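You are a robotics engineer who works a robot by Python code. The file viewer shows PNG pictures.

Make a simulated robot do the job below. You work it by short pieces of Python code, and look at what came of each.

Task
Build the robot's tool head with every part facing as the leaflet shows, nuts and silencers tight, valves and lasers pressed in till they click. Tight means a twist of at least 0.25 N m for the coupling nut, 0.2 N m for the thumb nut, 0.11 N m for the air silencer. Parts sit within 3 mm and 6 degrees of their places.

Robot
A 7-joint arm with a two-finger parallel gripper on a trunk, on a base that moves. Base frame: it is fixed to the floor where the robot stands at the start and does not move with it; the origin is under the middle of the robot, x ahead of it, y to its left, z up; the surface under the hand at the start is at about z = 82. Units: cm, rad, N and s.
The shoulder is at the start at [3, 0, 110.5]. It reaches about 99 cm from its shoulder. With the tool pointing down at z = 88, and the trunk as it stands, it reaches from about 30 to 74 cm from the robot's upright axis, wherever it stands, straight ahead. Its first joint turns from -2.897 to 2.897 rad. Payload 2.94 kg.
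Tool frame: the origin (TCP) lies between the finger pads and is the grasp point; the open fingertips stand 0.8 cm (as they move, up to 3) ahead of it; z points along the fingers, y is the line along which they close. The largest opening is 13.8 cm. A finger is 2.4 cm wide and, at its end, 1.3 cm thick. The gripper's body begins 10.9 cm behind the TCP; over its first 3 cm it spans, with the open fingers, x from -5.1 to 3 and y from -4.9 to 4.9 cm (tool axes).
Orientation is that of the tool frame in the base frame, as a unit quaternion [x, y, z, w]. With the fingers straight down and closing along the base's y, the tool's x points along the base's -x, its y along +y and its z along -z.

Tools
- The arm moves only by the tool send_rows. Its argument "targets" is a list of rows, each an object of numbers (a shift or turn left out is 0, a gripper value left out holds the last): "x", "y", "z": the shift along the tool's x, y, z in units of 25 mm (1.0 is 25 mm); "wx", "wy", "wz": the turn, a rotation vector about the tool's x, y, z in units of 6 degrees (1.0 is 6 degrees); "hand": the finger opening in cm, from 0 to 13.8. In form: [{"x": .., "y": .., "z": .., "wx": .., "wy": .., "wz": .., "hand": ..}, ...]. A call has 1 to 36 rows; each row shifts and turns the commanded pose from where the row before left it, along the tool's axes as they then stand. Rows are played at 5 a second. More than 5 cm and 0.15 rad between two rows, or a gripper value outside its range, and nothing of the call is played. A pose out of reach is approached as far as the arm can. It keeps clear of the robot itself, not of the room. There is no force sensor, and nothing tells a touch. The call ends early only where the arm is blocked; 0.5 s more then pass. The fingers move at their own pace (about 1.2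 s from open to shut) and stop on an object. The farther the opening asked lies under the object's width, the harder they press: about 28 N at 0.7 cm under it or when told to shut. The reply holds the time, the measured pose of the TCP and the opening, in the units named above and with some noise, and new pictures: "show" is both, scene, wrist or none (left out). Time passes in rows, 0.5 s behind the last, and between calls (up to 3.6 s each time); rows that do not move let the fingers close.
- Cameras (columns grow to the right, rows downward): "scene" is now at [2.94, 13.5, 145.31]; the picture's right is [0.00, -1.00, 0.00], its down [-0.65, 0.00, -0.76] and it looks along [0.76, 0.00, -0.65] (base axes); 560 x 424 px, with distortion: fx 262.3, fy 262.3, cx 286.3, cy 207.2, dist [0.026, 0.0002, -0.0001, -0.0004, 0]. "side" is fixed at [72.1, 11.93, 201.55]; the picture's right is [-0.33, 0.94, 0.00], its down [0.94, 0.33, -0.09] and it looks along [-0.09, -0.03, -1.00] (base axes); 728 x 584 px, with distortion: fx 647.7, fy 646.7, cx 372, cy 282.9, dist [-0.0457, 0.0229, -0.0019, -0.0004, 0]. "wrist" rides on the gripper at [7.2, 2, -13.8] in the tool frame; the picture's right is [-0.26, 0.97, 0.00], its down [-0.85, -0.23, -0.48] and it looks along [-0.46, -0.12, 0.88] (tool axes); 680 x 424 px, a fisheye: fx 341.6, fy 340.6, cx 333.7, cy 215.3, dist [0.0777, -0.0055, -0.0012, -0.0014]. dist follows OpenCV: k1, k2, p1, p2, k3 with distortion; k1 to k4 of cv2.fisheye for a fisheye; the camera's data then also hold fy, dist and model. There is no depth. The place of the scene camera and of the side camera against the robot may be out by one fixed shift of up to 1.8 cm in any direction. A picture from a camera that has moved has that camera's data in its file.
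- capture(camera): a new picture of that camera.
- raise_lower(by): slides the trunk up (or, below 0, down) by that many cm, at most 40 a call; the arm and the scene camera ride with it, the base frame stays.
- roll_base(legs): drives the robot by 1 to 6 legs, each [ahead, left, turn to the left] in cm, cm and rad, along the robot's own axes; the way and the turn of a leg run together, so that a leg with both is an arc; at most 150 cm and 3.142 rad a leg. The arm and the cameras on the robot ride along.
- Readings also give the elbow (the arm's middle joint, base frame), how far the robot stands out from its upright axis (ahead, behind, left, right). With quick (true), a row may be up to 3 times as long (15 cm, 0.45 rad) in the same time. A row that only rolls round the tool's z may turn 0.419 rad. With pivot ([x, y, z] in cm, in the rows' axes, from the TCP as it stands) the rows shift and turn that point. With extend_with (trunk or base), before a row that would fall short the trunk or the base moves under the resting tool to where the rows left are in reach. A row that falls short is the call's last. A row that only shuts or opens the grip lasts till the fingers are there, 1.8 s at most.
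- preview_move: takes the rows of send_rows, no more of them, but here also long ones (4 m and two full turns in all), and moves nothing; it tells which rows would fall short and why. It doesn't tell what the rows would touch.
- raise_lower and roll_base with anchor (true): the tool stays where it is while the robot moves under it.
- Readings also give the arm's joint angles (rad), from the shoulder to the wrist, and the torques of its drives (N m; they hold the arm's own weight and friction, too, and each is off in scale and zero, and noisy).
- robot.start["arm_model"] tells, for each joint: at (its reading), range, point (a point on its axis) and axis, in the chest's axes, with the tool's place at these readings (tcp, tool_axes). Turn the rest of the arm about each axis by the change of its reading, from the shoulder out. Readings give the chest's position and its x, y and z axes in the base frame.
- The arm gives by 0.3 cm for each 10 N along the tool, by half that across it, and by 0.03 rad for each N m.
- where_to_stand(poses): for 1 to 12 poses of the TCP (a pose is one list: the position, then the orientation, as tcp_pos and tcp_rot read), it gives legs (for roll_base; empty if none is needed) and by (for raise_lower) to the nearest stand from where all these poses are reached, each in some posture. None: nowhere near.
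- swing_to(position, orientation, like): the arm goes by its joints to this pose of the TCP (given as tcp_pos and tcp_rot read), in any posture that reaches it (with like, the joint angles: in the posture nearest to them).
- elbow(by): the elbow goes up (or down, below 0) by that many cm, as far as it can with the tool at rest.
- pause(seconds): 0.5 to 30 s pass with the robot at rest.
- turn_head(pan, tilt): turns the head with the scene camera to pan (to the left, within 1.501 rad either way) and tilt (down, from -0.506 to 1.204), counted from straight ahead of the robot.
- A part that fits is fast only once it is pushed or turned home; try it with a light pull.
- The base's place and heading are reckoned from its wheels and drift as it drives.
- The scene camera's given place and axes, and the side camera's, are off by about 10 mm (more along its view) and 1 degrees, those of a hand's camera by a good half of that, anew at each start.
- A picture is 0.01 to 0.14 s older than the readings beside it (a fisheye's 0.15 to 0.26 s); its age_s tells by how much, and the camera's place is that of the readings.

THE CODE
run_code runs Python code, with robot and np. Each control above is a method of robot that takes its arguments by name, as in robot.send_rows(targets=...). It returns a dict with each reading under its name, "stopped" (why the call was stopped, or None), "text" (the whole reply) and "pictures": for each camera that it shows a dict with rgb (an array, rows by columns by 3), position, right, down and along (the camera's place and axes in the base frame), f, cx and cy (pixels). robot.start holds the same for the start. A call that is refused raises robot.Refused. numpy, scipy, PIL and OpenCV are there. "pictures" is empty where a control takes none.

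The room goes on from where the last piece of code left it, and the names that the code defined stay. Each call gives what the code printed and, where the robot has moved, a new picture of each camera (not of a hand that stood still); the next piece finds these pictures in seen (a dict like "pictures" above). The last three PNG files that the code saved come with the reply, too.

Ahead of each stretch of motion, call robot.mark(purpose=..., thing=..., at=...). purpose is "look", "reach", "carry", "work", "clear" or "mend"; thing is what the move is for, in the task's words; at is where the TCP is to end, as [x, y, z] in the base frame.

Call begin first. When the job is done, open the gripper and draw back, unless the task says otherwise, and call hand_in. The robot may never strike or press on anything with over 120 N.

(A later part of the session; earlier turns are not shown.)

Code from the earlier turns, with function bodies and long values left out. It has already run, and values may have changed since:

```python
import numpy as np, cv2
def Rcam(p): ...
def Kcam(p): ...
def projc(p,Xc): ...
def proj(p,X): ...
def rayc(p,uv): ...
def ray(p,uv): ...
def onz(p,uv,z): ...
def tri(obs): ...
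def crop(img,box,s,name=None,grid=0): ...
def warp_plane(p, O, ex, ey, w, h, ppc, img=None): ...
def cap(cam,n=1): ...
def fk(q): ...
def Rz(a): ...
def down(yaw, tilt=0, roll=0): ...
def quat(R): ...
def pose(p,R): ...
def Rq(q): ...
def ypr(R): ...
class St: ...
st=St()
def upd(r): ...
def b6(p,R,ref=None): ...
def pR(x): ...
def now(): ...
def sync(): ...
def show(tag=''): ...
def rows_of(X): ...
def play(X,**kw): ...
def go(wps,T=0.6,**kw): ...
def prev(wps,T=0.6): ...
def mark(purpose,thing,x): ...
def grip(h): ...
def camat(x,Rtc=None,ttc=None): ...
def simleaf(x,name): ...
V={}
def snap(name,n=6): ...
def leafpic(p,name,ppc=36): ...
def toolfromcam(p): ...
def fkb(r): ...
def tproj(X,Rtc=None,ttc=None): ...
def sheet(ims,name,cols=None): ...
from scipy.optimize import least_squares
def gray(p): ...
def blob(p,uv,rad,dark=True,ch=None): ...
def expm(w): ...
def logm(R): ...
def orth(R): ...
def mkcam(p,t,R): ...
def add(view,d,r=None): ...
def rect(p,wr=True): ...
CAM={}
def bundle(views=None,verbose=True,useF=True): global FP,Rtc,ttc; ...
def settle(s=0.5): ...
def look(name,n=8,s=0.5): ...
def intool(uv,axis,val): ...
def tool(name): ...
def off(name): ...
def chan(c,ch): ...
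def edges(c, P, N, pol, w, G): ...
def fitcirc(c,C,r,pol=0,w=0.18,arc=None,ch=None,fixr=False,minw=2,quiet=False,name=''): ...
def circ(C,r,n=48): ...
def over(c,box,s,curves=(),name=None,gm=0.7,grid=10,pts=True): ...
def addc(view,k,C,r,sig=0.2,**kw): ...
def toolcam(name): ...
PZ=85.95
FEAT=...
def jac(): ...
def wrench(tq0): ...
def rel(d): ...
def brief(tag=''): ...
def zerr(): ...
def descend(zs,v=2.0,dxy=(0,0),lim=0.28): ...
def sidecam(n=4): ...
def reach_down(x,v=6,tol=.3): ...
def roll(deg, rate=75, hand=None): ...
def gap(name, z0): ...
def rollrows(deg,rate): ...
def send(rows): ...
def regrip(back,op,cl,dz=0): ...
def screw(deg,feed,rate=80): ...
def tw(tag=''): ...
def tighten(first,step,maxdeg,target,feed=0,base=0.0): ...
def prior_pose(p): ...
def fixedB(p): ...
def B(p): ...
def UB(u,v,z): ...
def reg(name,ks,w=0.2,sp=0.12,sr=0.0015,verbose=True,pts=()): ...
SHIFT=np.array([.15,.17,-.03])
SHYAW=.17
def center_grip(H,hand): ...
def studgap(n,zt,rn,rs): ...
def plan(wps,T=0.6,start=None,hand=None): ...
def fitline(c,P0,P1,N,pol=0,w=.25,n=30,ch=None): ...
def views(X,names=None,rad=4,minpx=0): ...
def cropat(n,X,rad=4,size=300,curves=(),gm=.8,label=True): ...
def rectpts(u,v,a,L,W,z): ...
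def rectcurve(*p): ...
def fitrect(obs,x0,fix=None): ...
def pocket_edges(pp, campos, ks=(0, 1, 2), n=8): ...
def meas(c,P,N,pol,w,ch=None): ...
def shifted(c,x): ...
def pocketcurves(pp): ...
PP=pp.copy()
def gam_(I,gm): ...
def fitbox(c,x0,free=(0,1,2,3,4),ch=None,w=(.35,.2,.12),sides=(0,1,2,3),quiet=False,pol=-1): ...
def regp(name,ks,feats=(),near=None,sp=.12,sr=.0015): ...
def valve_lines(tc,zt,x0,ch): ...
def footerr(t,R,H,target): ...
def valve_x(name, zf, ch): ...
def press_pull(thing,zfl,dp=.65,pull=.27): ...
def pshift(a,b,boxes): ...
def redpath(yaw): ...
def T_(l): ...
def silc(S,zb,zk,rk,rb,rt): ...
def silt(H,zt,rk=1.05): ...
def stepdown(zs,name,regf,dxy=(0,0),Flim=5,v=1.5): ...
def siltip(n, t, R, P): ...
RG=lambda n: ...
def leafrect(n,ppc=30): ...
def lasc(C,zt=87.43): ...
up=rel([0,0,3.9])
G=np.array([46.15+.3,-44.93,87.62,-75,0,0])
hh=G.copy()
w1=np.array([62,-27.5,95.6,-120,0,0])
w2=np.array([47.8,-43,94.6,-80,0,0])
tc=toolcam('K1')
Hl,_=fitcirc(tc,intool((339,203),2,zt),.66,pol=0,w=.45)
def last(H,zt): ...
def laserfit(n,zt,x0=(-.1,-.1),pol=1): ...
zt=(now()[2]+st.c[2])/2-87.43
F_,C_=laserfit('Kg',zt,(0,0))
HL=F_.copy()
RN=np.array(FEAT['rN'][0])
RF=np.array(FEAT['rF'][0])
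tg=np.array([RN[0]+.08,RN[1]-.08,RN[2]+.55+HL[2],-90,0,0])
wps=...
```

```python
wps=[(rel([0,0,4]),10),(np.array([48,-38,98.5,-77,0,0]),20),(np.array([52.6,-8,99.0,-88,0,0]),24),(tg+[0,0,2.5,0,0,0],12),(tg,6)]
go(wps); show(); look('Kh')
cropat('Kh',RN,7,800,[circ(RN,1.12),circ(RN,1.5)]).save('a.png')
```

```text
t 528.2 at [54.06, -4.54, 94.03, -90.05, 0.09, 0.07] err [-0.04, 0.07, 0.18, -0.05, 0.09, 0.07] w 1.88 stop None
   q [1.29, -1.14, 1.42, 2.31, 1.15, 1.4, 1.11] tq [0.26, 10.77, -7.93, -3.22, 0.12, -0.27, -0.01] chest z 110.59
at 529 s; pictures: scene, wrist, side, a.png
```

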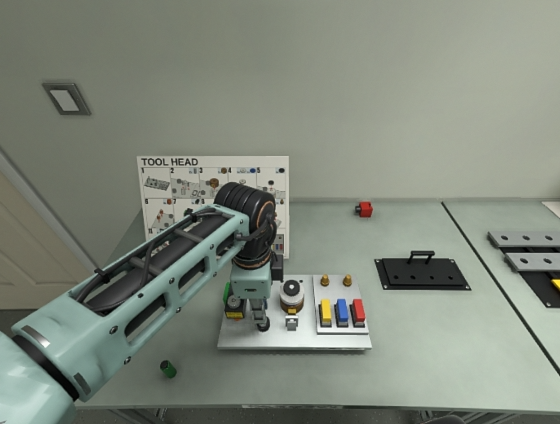

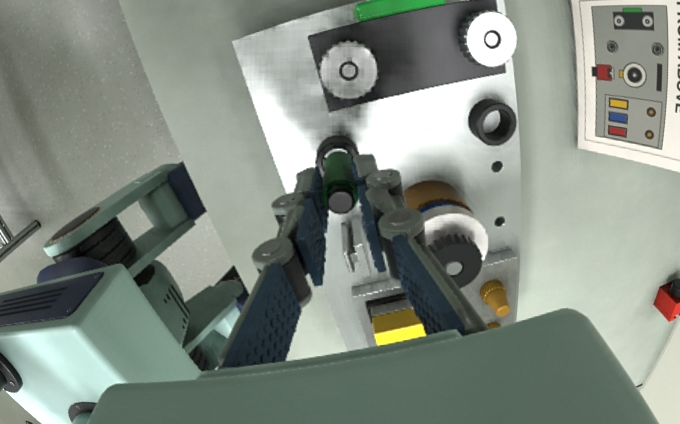

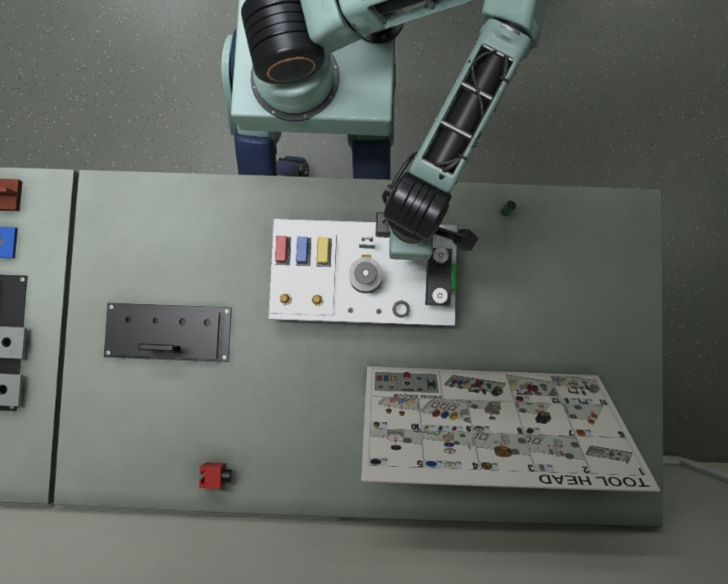

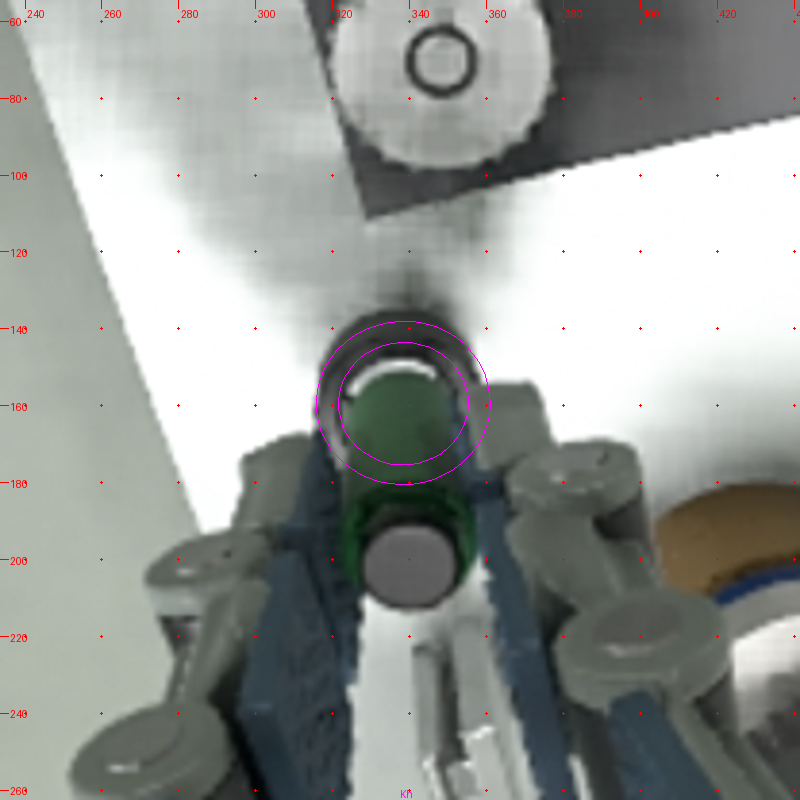

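```python
t,R=reg('Kh',['rF','hL','hR'],w=.25)
c=CAM['Kh']
Cb,rb=fitcirc(c,RN,.97,pol=-1,w=.25,arc=[(40,140)],fixr=True,name='bore near arc')
Co,ro=fitcirc(c,[RN[0],RN[1],PZ],1.42,pol=1,w=.25,arc=[(10,170)],fixr=True,name='outer foot')
Cb2,_=fitcirc(c,RF,.97,pol=-1,w=.25,arc=[(100,200)],fixr=True,name='rF bore')
Co2,_=fitcirc(c,[RF[0],RF[1],PZ],1.42,pol=1,w=.25,arc=[(80,220)],fixr=False,name='rF outer foot')
F_,C_=laserfit('Kh',zt,(0,0))
d=footerr(t,R,HL,RN[:2])
over(c,(300,120,380,230),8,[circ(RN,1.12),circ(RN,.97),circ(t+R@HL,.9)],'a.png',gm=.6)
```

```text
reg Kh d [-0.09 -0.02  0.01] [-0.02 -0.01  0.01] res [[-0.3, -0.1], [0.3, 0.0], [-0.1, 0.0]] dr [0.   0.01 0.  ]
   tool [54.057 -4.378 93.993] [-89.88   0.07   0.08] off [-0.03  0.23  0.14  0.12  0.07  0.08]
circ bore near arc [53.953 -4.552 87.6  ] dia 1.94 n 25 mad 0.008
circ outer foot [53.967 -4.529 85.95 ] dia 2.84 n 39 mad 0.02
circ rF bore [64.989 -4.575 87.55 ] dia 1.94 n 25 mad 0.007
circ rF outer foot [65.034 -4.599 85.95 ] dia 2.996 n 35 mad 0.007
Kh foot [-0.08  -0.042  5.705] cap [-0.088 -0.003  0.245]
foot [54.045 -4.435 88.288] need [-0.055 -0.145]
at 529 s; pictures: a.png
```

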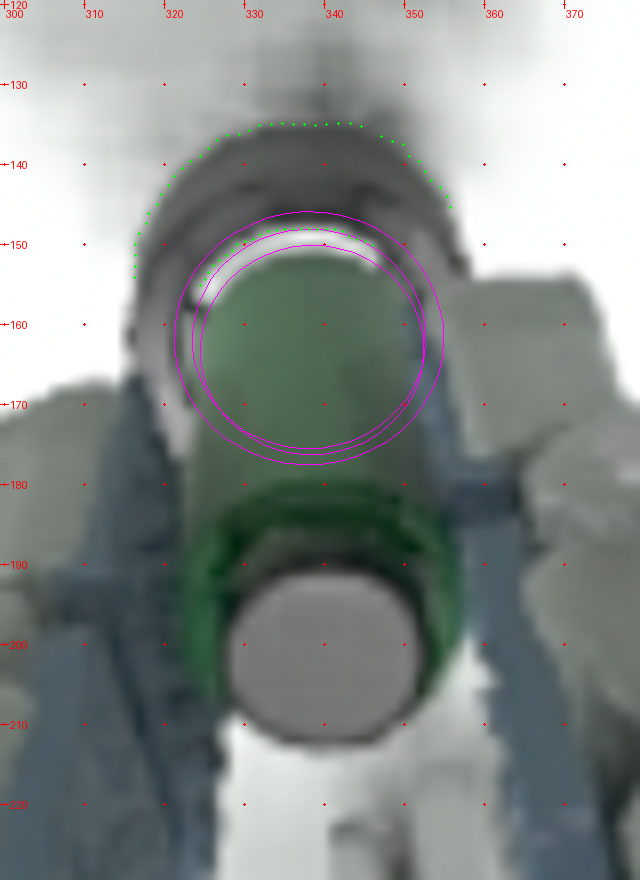

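```python
TQ0=st.tq.copy(); RG=lambda n:reg(n,['rF','hL','hR'],w=.25,verbose=False)
t,R=stepdown([92.7,91.8],'Kk',RG,dxy=(-.06,-.14),v=2,Flim=7)
d=footerr(t,R,HL,RN[:2]); print(fitcirc(toolcam('Kk'),[-.08,0,zt],.62,pol=-1,w=.15), fitcirc(toolcam('Kh'),[-.08,0,zt],.62,pol=-1,w=.15))
```

```text
z92.7 at [53.92, -4.85, 92.7, -90.05] err [-0.11, -0.1, -0.0, -0.05, 0.09, 0.07] w 1.88 F [1.2, 0.4, 0.4, 0.2, 0.6, 0.1] tq7 -0.1 
   true z 92.797 over cmd 0.1 xy [54.022 -4.638]
z91.8 at [53.83, -4.85, 92.05, -90.05] err [-0.2, -0.1, 0.25, -0.05, 0.02, 0.16] w 1.88 F [-0.1, 0.4, 1.0, 0.6, -0.1, 0.1] tq7 -0.03 
   true z 92.08 over cmd 0.28 xy [53.933 -4.575]
foot [53.927 -4.627 86.375] need [0.063 0.047]
circ  [-0.086 -0.019  0.245] dia 1.158 n 72 mad 0.011
circ  [-0.088 -0.02   0.245] dia 1.159 n 72 mad 0.011
(array([-0.08605326, -0.01904755,  0.245     ]), np.float64(0.5791076278739692)) (array([-0.0881565 , -0.02004744,  0.245     ]), np.float64(0.5792767687599408))
at 531 s; pictures: scene, wrist, side
```

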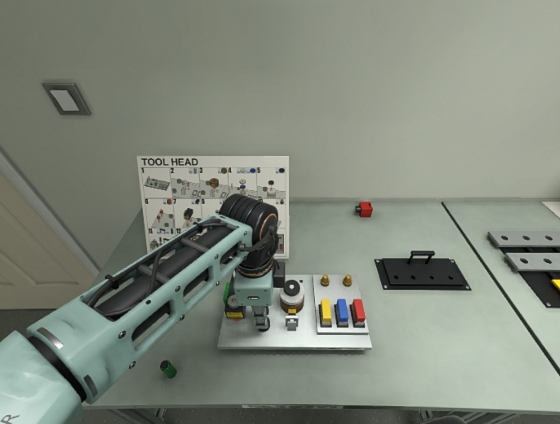

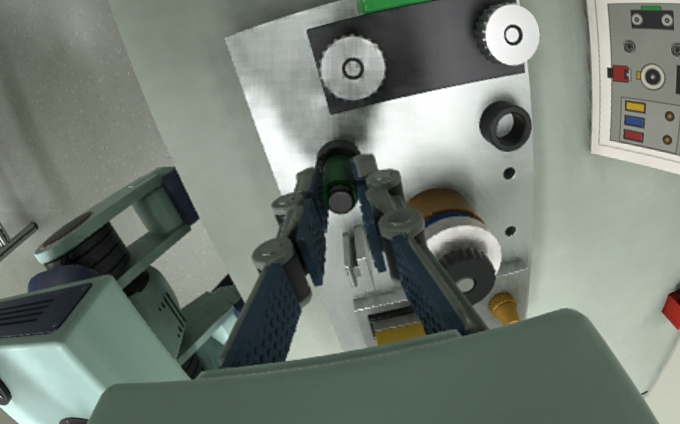

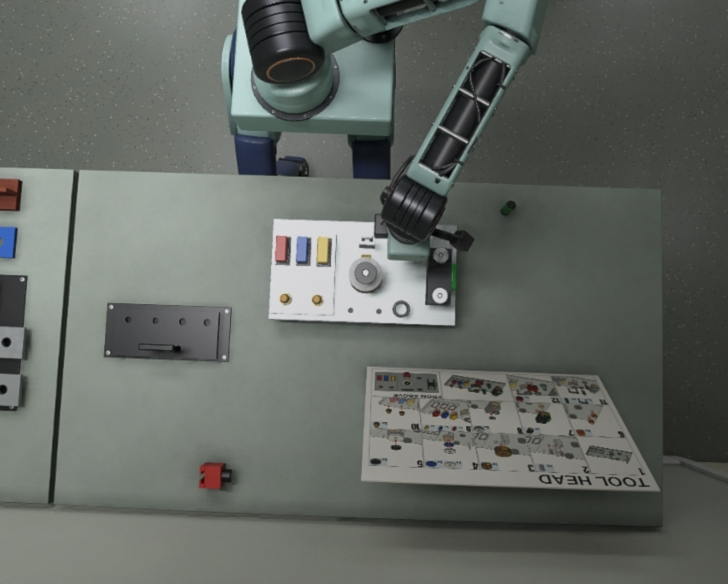

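```python
mark('work','laser',np.r_[st.c[:2],91.6])
x=rel([.04,.03]); x[2]=90.85; go([(x,1.8)],T=.2); brief('press'); look('Kl',s=0); t,R=RG('Kl'); footerr(t,R,HL,RN[:2]); z0=t[2]
print(fitcirc(toolcam('Kl'),[-.08,0,zt],.58,pol=-1,w=.15,quiet=True))
assert (t+R@HL)[2]<86.12
x=st.c.copy(); x[2]=z0+.25; go([(x,2)],T=.2); brief('pull'); look('Km',s=0); t,R=RG('Km'); footerr(t,R,HL,RN[:2])
BK=[(470,95,540,190),(315,30,395,110),(475,0,545,70),(325,187,355,215)]
pshift('Kl','Km',BK)
```

```text
press at [53.67, -4.8, 91.75, -90.05] err [-0.4, -0.08, 0.9, -0.05, 0.02, 0.16] w 1.88 F [-4.1, 2.0, 22.4, -0.5, -0.7, -0.1] tq7 -0.08 
foot [53.953 -4.583 85.976] need [0.037 0.003]
(array([-0.08417956, -0.02225865,  0.245     ]), np.float64(0.576934908719815))
pull at [53.76, -4.79, 92.15, -90.15] err [-0.31, -0.07, 0.22, -0.15, -0.04, 0.25] w 1.88 F [3.7, -0.3, 1.5, 0.4, 0.9, 0.1] tq7 -0.05 
foot [53.902 -4.511 86.075] need [ 0.088 -0.069]
Kl Km [[0.02, 0.06], [-0.13, 0.34], [0.02, 0.29], [-0.06, -0.13]]
at 533 s; pictures: scene, wrist, side
```

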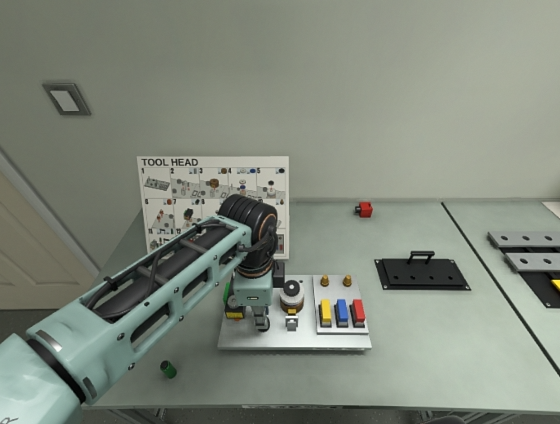

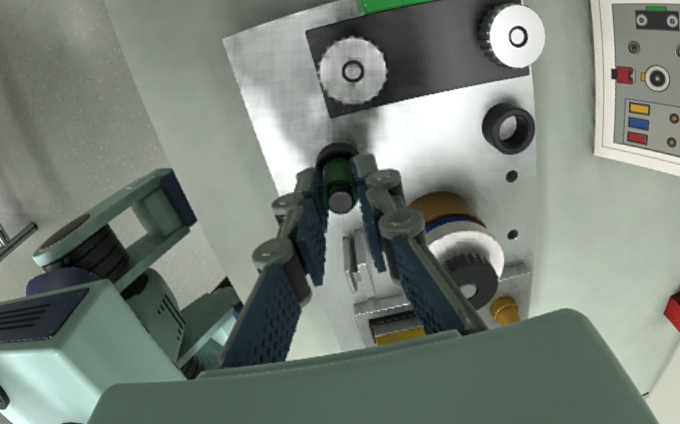

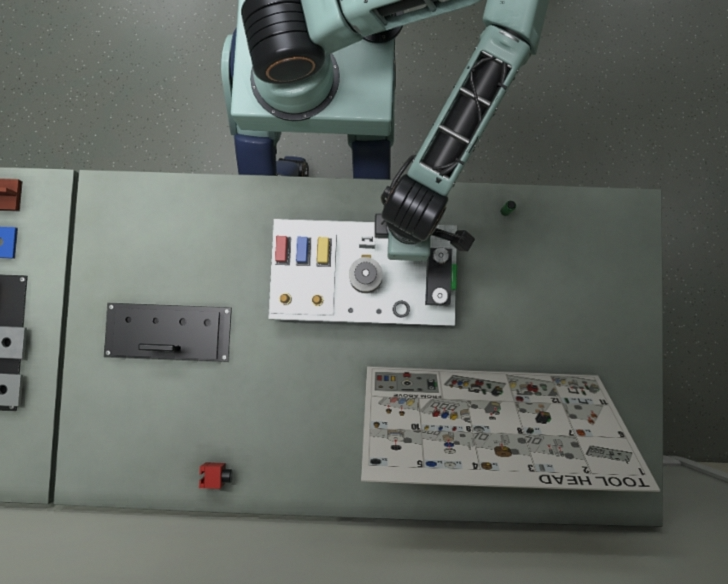

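```python
look('Kn',s=.5); brief('settled'); t,R=RG('Kn'); footerr(t,R,HL,RN[:2]); pshift('Kl','Kn',BK)
print(fitcirc(toolcam('Kn'),[-.08,0,zt],.58,pol=-1,w=.15,quiet=True))
for l in st.log[-6:]: print(l['time_s'],B(l['tcp_pos']).round(2),l['joint angles'],l['joint torques'],l['chest position'])
print({n:V[n].get('age_s') for n in ('Kl','Km','Kn','Vl','Vm','Ym','Rm')}, V['Kn'].keys())
```

```text
settled at [53.76, -4.78, 92.13, -90.15] err [-0.31, -0.06, 0.2, -0.15, 0.02, 0.16] w 1.88 F [1.8, -0.1, 1.1, 0.2, 0.3, 0.1] tq7 -0.03 
foot [53.855 -4.543 86.441] need [ 0.135 -0.037]
Kl Kn [[-2.15, -2.32], [0.73, -1.37], [-3.35, -0.44], [0.01, -0.05]]
(array([-0.08395508, -0.02091963,  0.245     ]), np.float64(0.5789440353695712))
528.7 [54.04 -4.55 94.06] [1.29, -1.141, 1.414, 2.309, 1.148, 1.395, 1.112] [0.58, 11.38, -7.59, -3.49, 0.15, -0.21, -0.04] [30.19, -15.96, 110.59]
530.0 [53.92 -4.85 92.7 ] [1.297, -1.148, 1.447, 2.327, 1.178, 1.37, 1.098] [0.57, 10.71, -7.84, -3.18, 0.19, -0.22, -0.1] [30.19, -15.96, 110.59]
531.1 [53.83 -4.85 92.05] [1.302, -1.152, 1.47, 2.337, 1.199, 1.354, 1.089] [0.87, 10.37, -7.33, -3.12, -0.3, -0.2, -0.03] [30.19, -15.95, 110.59]
532.0 [53.67 -4.8  91.75] [1.309, -1.168, 1.48, 2.335, 1.216, 1.358, 1.084] [1.84, 8.85, -1.81, -0.9, 0.28, -0.68, -0.08] [30.18, -16.03, 110.58]
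533.1 [53.76 -4.79 92.15] [1.299, -1.161, 1.464, 2.335, 1.201, 1.361, 1.091] [-0.13, 10.62, -7.07, -2.73, -0.05, -0.05, -0.05] [30.16, -15.92, 110.52]
533.6 [53.76 -4.78 92.13] [1.299, -1.161, 1.464, 2.335, 1.201, 1.361, 1.091] [0.32, 10.86, -7.16, -2.93, 0.01, 0.1, -0.03] [30.17, -15.91, 110.53]
{'Kl': 0.26, 'Km': 0.258, 'Kn': 0.233, 'Vl': 0.244, 'Vm': 0.242, 'Ym': 0.241, 'Rm': 0.242} dict_keys(['position', 'right', 'down', 'along', 'f', 'cx', 'cy', 'fy', 'dist', 'model', 'age_s', 'rgb', 'r', 'x', 'c', 'w', 'tp', 'tR', 'q', 'pri'])
at 534 s; pictures: scene, wrist, side
```

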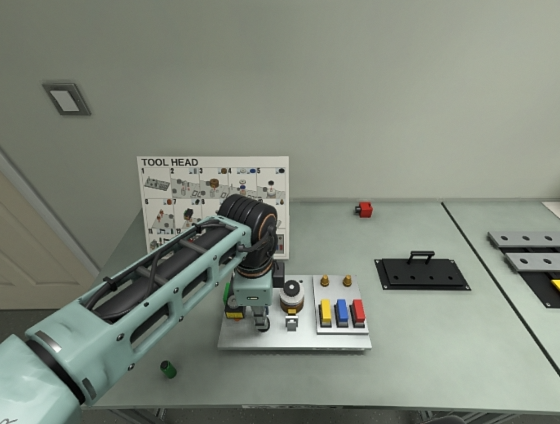

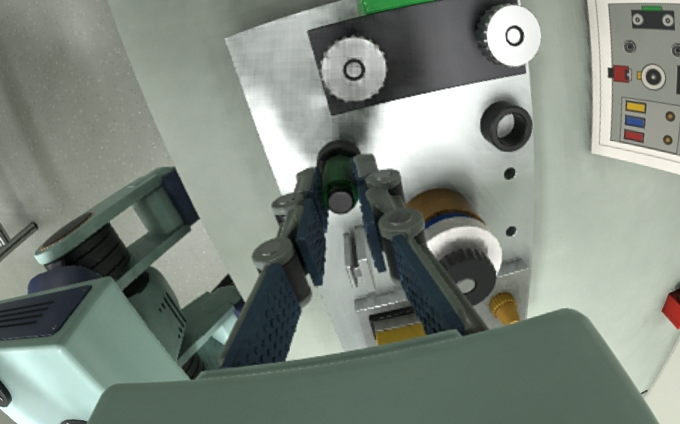

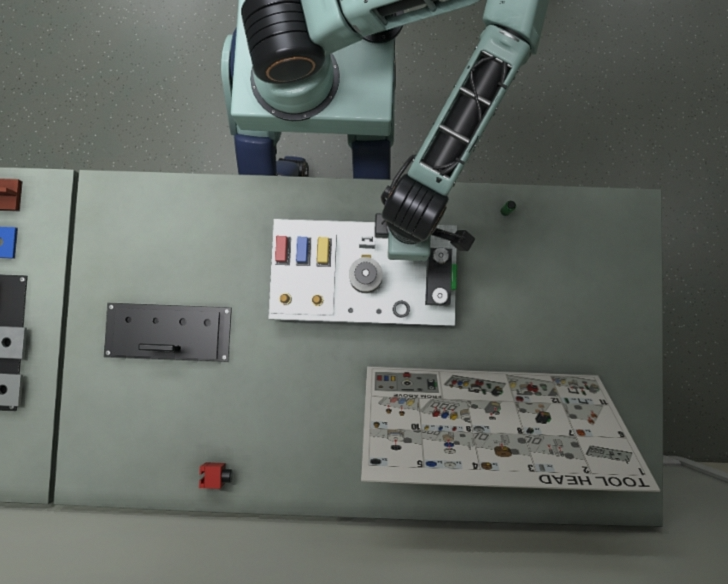

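```python
def valve_h(n,k,ch,sides=(0,1,2,3),z0=90.85):
    x=fitbox(CAM[n],[PP[0],PP[1]-(k-1)*PP[2],0,4.4,1.8,z0],free=(5,),ch=ch,quiet=True,sides=sides,w=(.25,.18,.12)); return round(x[5],3)
def vcurves(z): return [rectcurve(PP[0],PP[1]-(k-1)*PP[2],0,4.4,1.8,z) for k in range(3)]
reg('Qo',['hR','sR','Ct'],w=.35)
regp('Rh',(),('sR',),near=2); regp('Rm',(),('sR',),near=2); regp('Vl',(2,),('sL','sR'))
ims=[cropat(n,(55.5,-22,89.8),6.0,620,vcurves(90.8)) for n in ('Qo','Zm','Rh','Rm','Vl','Qn')]
sheet(ims,'a.png',3)
for l in st.log:
    if 407<l['time_s']<410 or 422<l['time_s']<425 or 393<l['time_s']<396: print(l['time_s'],B(l['tcp_pos']).round(2),l['width'],l['joint torques'])
```

```text
reg Qo d [-0.13 -0.03 -0.04] [ 0.03 -0.01  1.87] res [[-0.2, -0.1], [0.6, -0.1], [-0.1, 0.1]] dr [ 0.02  0.   -0.02]
   tool [ 63.989 -19.239  90.809] [-70.54  -0.32  -0.1 ] off [-0.19  0.12 -0.04  2.46 -0.32 -0.1 ]
regp Rh d [-0.11 -0.03 -0.  ] [ 0.01 -0.01  0.04] mad px 0.23 feat [0.1 0.4] 
   tool [ 55.477 -25.809  92.57 ] [89.83  0.21  0.08] off [-0.17  0.03 -0.1  -0.17  0.21  0.08]
regp Rm d [-0.14 -0.07 -0.01] [ 0.01 -0.01  0.05] mad px 0.18 feat [0.1 0.6] 
   tool [ 55.498 -25.732  91.522] [89.82  0.07  0.13] off [-0.24  0.09 -0.38 -0.18  0.07  0.13]
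regp Vl d [-0.06 -0.06  0.03] [ 0.02 -0.01  0.2 ] mad px 0.19 feat [0.1 0.4 0.3 0.2] 
   tool [ 55.496 -22.111  91.572] [90.14 -0.03  0.1 ] off [-0.18  0.02 -0.27  0.14 -0.03  0.1 ]
393.1 [ 55.34 -18.85  91.7 ] 4.41 [-0.18, -7.65, 1.59, -2.4, -0.63, -1.13, -0.06]
394.1 [ 55.35 -18.85  91.71] 4.41 [1.42, -9.97, 6.88, -6.04, -0.41, -0.35, -0.12]
394.8 [ 55.54 -18.81  91.57] 5.65 [1.14, -8.92, 5.74, -3.52, 0.14, -0.26, -0.02]
407.4 [ 55.37 -22.21  91.57] 4.43 [0.93, -9.79, 6.69, -5.45, -0.25, -0.47, -0.11]
408.0 [ 55.44 -22.14  91.93] 4.43 [0.43, -9.08, 5.39, -5.26, -0.28, -0.4, -0.09]
408.8 [ 55.35 -22.13  91.56] 5.57 [1.4, -9.44, 5.0, -3.48, 0.07, -0.26, -0.02]
422.7 [ 55.44 -25.88  91.46] 4.41 [1.27, -10.27, 7.09, -5.8, -0.23, -0.53, -0.06]
423.5 [ 55.36 -25.92  91.53] 5.59 [1.13, -9.35, 5.24, -3.48, 0.1, -0.22, -0.02]
at 534 s; pictures: a.png
```

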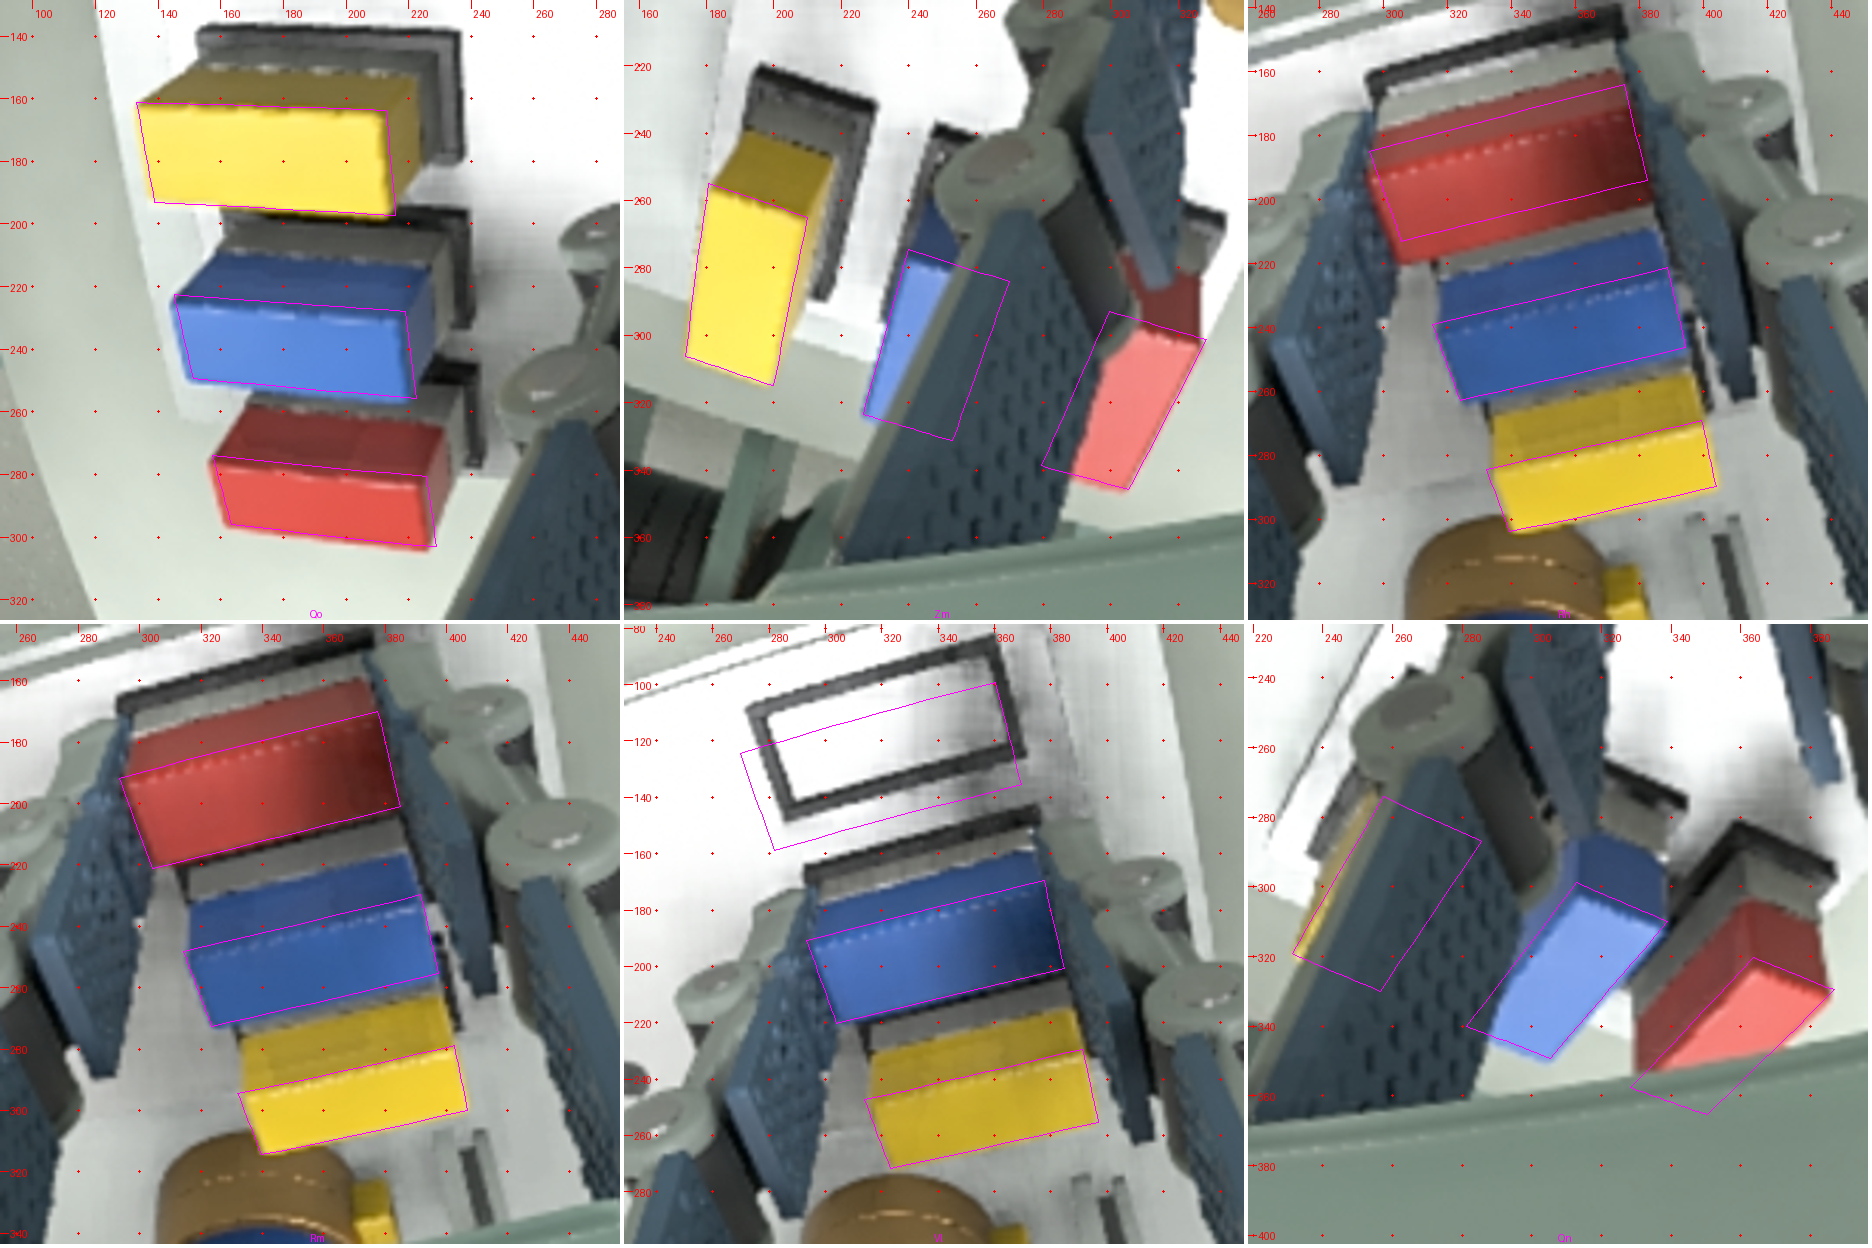

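```python
mark('mend','laser',np.r_[st.c[:2],91.6])
x=rel([.07,0]); x[2]=93.45; y=x.copy(); y[2]=91.8
go([(x,4),(y,2.5)],T=.2); brief('in'); TQ0=st.tq.copy()
assert zerr()<.42
x=st.c.copy(); x[2]=90.75; go([(x,1.8)],T=.2); brief('press'); look('Kp',s=0); t,R=RG('Kp'); footerr(t,R,HL,RN[:2]); z0=t[2]
assert (t+R@HL)[2]<86.12
x=st.c.copy(); x[2]=91.66; go([(x,2)],T=.2); brief('pull'); look('Kq',s=.5); brief('settled'); t,R=RG('Kq'); footerr(t,R,HL,RN[:2])
pshift('Kp','Kq',BK)
```

```text
in at [53.75, -4.82, 91.91, -90.05] err [-0.39, -0.1, 0.11, -0.05, -0.23, 0.12] w 1.88 F [-1.4, 4.2, 3.7, -0.4, -0.3, -0.1] tq7 -0.11 
press at [53.87, -4.85, 91.63, -90.05] err [-0.27, -0.13, 0.88, -0.05, -0.23, 0.12] w 1.88 F [-0.1, -4.5, 19.9, 1.1, 0.8, 0.2] tq7 0.01 
foot [53.991 -4.608 85.901] need [-0.001  0.028]
pull at [53.89, -4.84, 91.63, -90.05] err [-0.25, -0.12, -0.03, -0.05, -0.16, 0.02] w 1.88 F [1.6, -2.7, -6.4, 0.2, 1.0, -0.0] tq7 -0.06 
settled at [53.89, -4.84, 91.63, -90.05] err [-0.25, -0.12, -0.03, -0.05, -0.16, 0.02] w 1.88 F [-1.8, -3.3, -4.7, 0.5, 0.3, 0.1] tq7 -0.02 
foot [53.991 -4.612 85.905] need [-0.001  0.032]
Kp Kq [[0.06, 0.06], [-0.19, 0.43], [0.06, 0.37], [-0.01, -0.04]]
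at 538 s; pictures: scene, wrist, side
```

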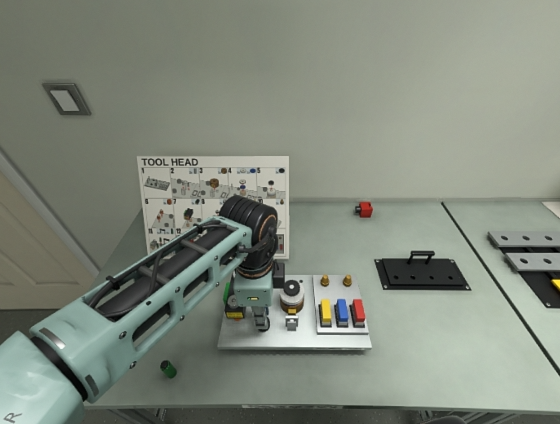

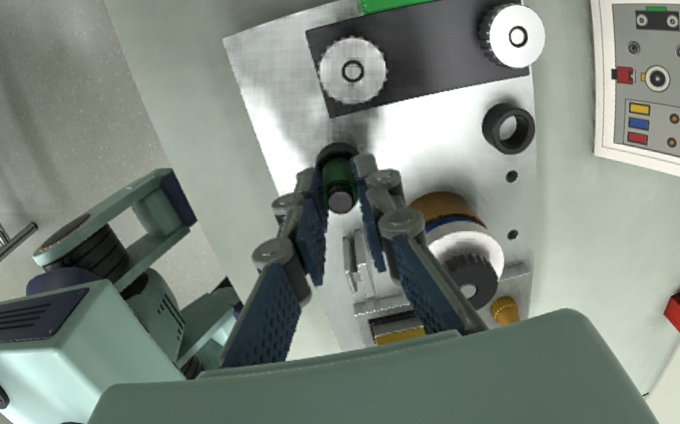

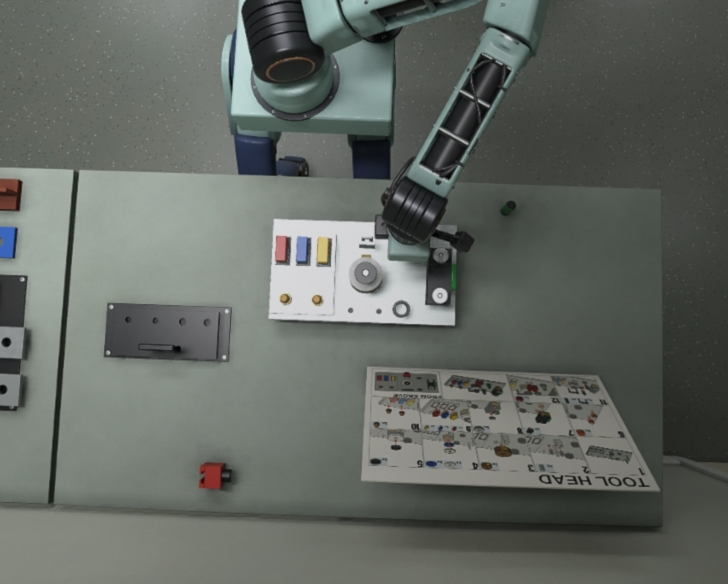

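```python
x=st.c.copy(); x[2]=91.5; up=x.copy(); up[2]=96.0
G=np.array([55.68,-22.2,91.65,-90,0,0]); hh=G.copy(); hh[2]=95.2
wps=[(up,12),(np.array([54,-8,97.8,-90,0,0]),20,4.2),(np.array([55.2,-19.5,97.6,-90,0,0]),22,5.9),(hh,12),(G,6)]
prev(wps)
mark('clear','laser',up); send([{'z':(st.c[2]-91.5)/2.5,'hand':3.4}])
mark('mend','blue valve',G)
go(wps); show(); look('Vn')
cropat('Vn',(55.5,-22,89.8),7.0,800,vcurves(90.8)+pocketcurves(PP)).save('a.png')
```

```text
14 rows: every row is in reach
 t 541.8 at [55.52, -22.34, 91.59, -90.05, -0.23, 0.12] err [-0.16, -0.14, -0.06, -0.05, -0.23, 0.12] w 5.94 stop None
   q [1.75, -0.92, 1.48, 2.48, 1.08, 1.13, 0.56] tq [0.5, 8.42, -5.92, -3.62, 0.16, -0.22, -0.1] chest z 110.57
at 542 s; pictures: scene, wrist, side, a.png
```

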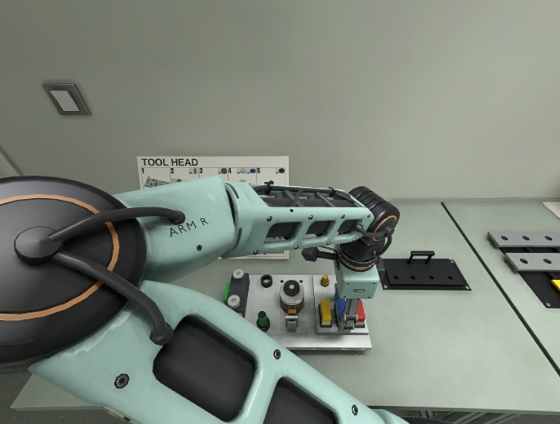

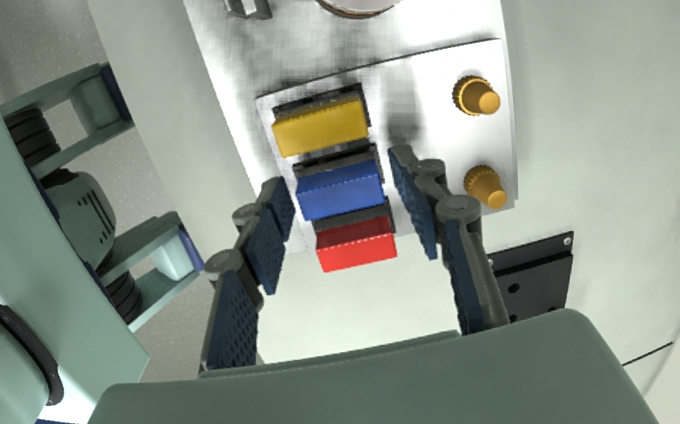

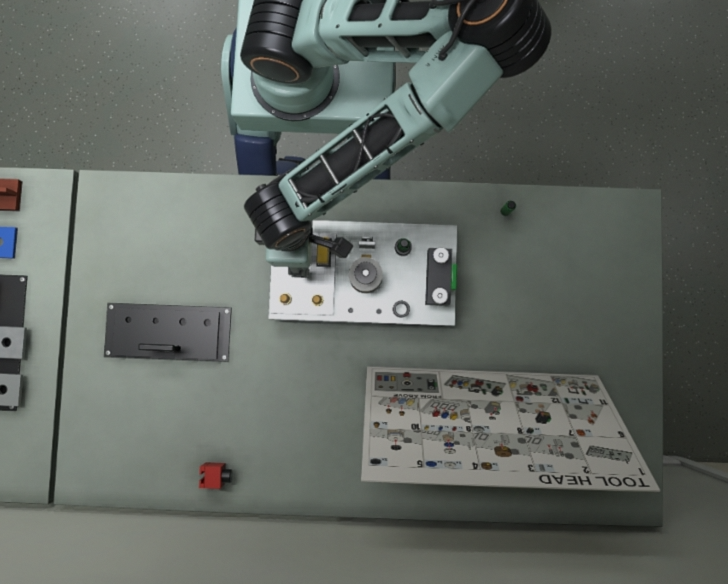

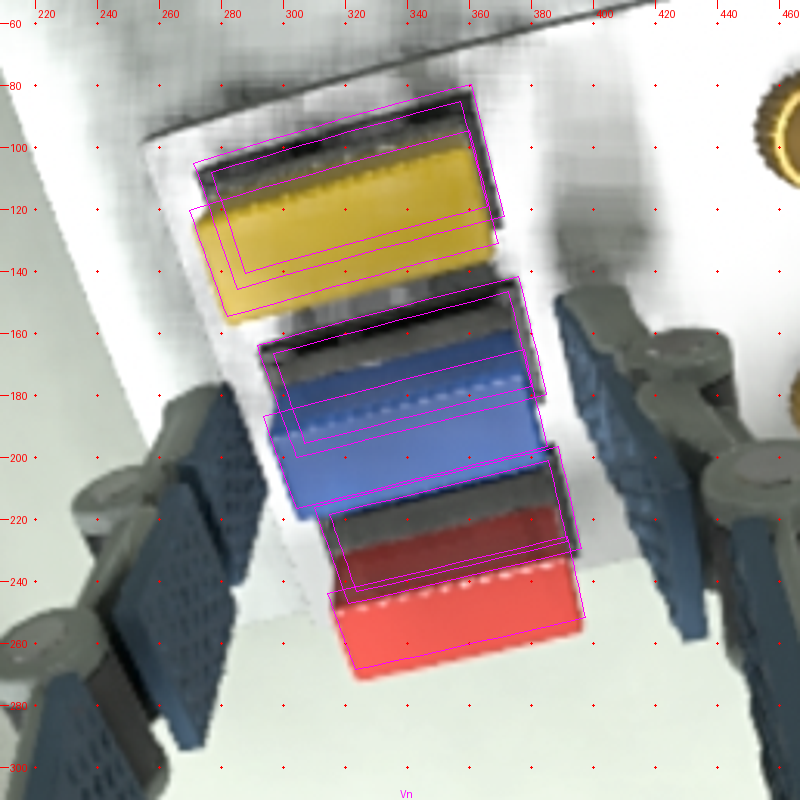

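```python
def regq(name,sil=(('sL',90.33),('sR',90.33)),ks=(0,1,2),sp=.12,sr=.0015):
    # register on the +v outer rim edges, the pocket ends and the silencer tips
    t0,R0=prior_pose(V[name]); t0=t0+SHIFT; R0=Rz(SHYAW)@R0
    def cam(x):
        R=expm(x[3:])@R0; return mkcam(V[name],t0+x[:3]+R@ttc,R@Rtc)
    x=np.zeros(6)
    for w in (.28,.2,.13):
        c=cam(x); P,N,pol=pocket_edges(PP,c['position'],(0,)); m=(pol>0)&((N[:,1]>.5)|(N[:,0]>.5)); P,N,pol=P[m],N[m],pol[m]
        uv,nn,s=meas(c,P,N,pol,w); X=[];U=[]
        for k,z in sil:
            f=np.r_[FEAT[k][0][:2],z]; C,r=fitcirc(c,f,.57,pol=-1,w=w,quiet=True); X.append(f);U.append(proj(c,C)[0])
        def res(x):
            cc=cam(x); return np.r_[x[:3]/[sp,sp,.07],x[3:]/sr,((proj(cc,P)-uv)*nn).sum(1)*(s>8)/.5,((proj(cc,X)-U)/.5).ravel()]
        q=least_squares(res,x,loss='soft_l1',f_scale=1); x=q.x
    CAM[name]=cam(x); t,R=tool(name); print('regq',name,'d',x[:3].round(2),'res',q.fun[-4:].round(1),'tool',t.round(3),ypr(R).round(2),'off',off(name).round(2)); return t,R
t,R=regq('Vn')
for k,ch in enumerate([(1,1,-2),(-1,0,1),(1,-1,0)]):
    a=fitline(CAM['Vn'],[54,PP[1]-(k-1)*PP[2]-.9,90.8],[57,PP[1]-(k-1)*PP[2]-.9,90.8],[0,-1,0],0,.25,ch=ch); print(k,a.round(3))
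H0=R.T@(np.array([PP[0],PP[1],87.6])-t); print(H0)
center_grip([0,H0[1]],3.3); show('grip'); assert 4.2<st.w<4.6
zc=st.c[2]; x=rel([0,0,.85]); go([(x,2.5)],T=.2); look('Vo'); t,R=regq('Vo')
valve_x('Vo',4.1,(-1,0,1))
cropat('Vo',(55.5,-21,88.8),5.5,800,pocketcurves(PP)).save('a.png')
```

```text
regq Vn d [-0.1   0.01 -0.01] res [ 0.6 -0.  -0.7 -0.2] tool [ 55.534 -22.091  91.608] [-89.86  -0.16   0.17] off [-0.15  0.11 -0.04  0.14 -0.16  0.17]
0 [0.004 0.027]
1 [0.101 0.123]
2 [0.091 0.114]
[-0.01545455 -0.02568382  4.00800479]
grip t 543.2 at [55.49, -22.34, 91.61, -90.05, -0.32, 0.05] err [-0.17, -0.14, -0.04, -0.05, -0.32, 0.05] w 4.41 stop None
   q [1.74, -0.92, 1.48, 2.48, 1.08, 1.13, 0.56] tq [0.97, 8.77, -6.02, -4.18, 0.15, -0.2, -0.11] chest z 110.57
regq Vo d [-0.01 -0.    0.01] res [ 1.   0.2 -0.4 -0.4] tool [ 55.48  -22.102  92.475] [-89.84  -0.17   0.08] off [-0.17  0.1  -0.03  0.16 -0.17  0.08]
Vo far [-0.854 -0.865] near [0.84  0.827] span 1.693 xc -0.06 y -0.022
at 545 s; pictures: scene, wrist, side, a.png
```

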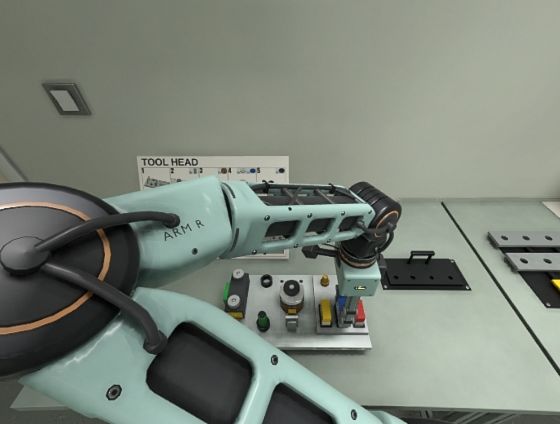

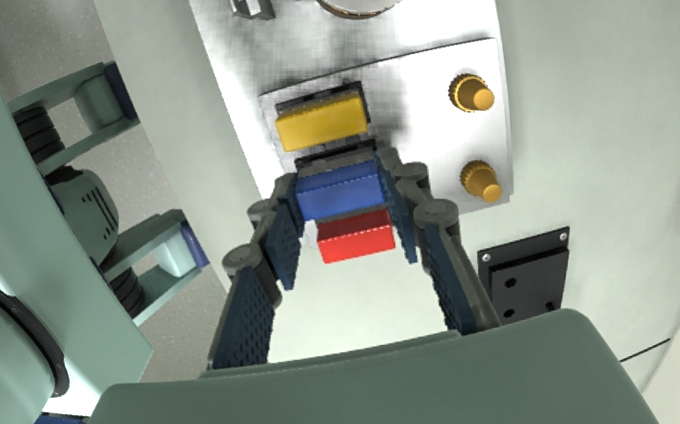

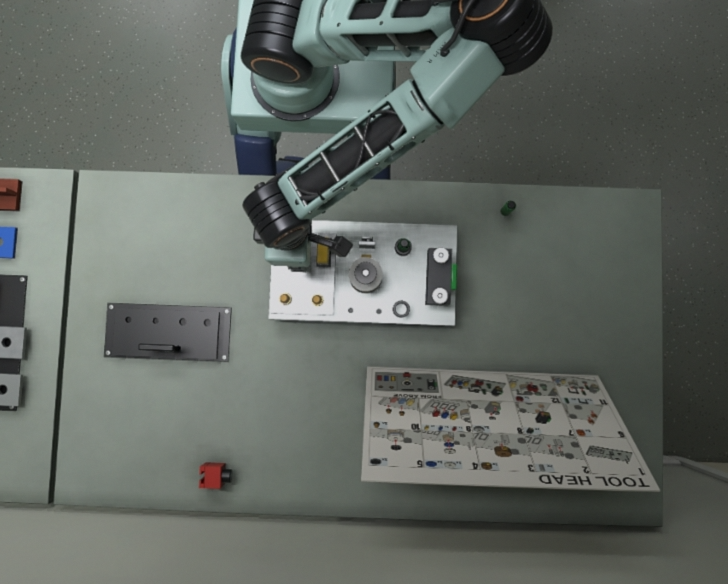

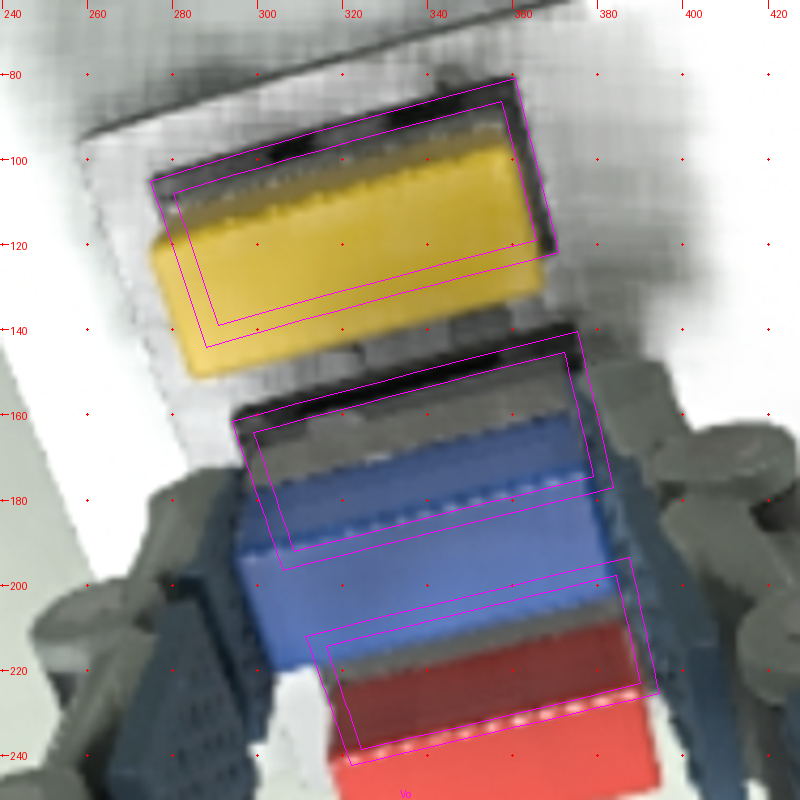

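```python
TQ0=st.tq.copy()
x=rel([.05,.02]); x[2]=91.68; go([(x,1.8)],T=.2); brief('in')
assert zerr()<.22 and wrench(TQ0)[2]<11
x=st.c.copy(); x[2]=90.72; go([(x,1.8)],T=.2); brief('press'); look('Vp',s=0); t,R=regq('Vp'); z0=t[2]
assert z0<91.55
x=st.c.copy(); x[2]=z0+.2; go([(x,2)],T=.2); brief('pull'); look('Vq',s=.5); brief('settled'); t,R=regq('Vq')
BV_=[(265,80,375,160),(445,65,510,125),(315,215,400,275),(300,175,385,205)]
pshift('Vp','Vq',BV_)
for k,ch in enumerate([(1,1,-2),(-1,0,1),(1,-1,0)]):
    a=fitline(CAM['Vq'],[54,PP[1]-(k-1)*PP[2]-.9,90.8],[57,PP[1]-(k-1)*PP[2]-.9,90.8],[0,-1,0],0,.25,ch=ch); print(k,a.round(3))
cropat('Vq',(55.5,-22,89.8),6.0,900,vcurves(90.8)).save('a.png')
```

```text
in at [55.31, -22.26, 91.71, -90.05] err [-0.39, -0.08, 0.03, -0.05, -0.16, 0.02] w 4.41 F [0.7, -0.2, -1.1, 0.0, 0.2, 0.0] tq7 -0.03 
press at [55.33, -22.3, 91.58, -90.05] err [-0.37, -0.12, 0.86, -0.05, -0.14, 0.18] w 4.41 F [-5.4, 1.1, 25.2, -0.7, -0.1, -0.1] tq7 0.01 
regq Vp d [ 0.01  0.   -0.02] res [ 0.7 -0.  -0.8 -0.3] tool [ 55.513 -22.068  91.532] [-89.87  -0.14   0.1 ] off [-0.19  0.11  0.81  0.13 -0.14  0.1 ]
pull at [55.33, -22.3, 91.58, -90.05] err [-0.37, -0.12, -0.15, -0.05, -0.14, 0.18] w 4.41 F [0.1, -3.2, -7.7, -0.0, 0.7, -0.2] tq7 -0.06 
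settled at [55.33, -22.3, 91.58, -90.05] err [-0.37, -0.12, -0.15, -0.05, -0.14, 0.18] w 4.41 F [-1.7, -2.2, -5.0, -0.1, 0.0, -0.0] tq7 -0.02 
regq Vq d [ 0.    0.01 -0.02] res [ 0.9 -0.1 -0.8 -0.4] tool [ 55.509 -22.066  91.532] [-89.87  -0.12   0.09] off [-0.2   0.11 -0.2   0.13 -0.12  0.09]
Vp Vq [[0.01, 0.02], [0.04, 0.07], [0.03, 0.02], [-0.06, -0.13]]
0 [0.012 0.022]
1 [0.048 0.062]
2 [0.115 0.129]
at 548 s; pictures: scene, wrist, side, a.png
```

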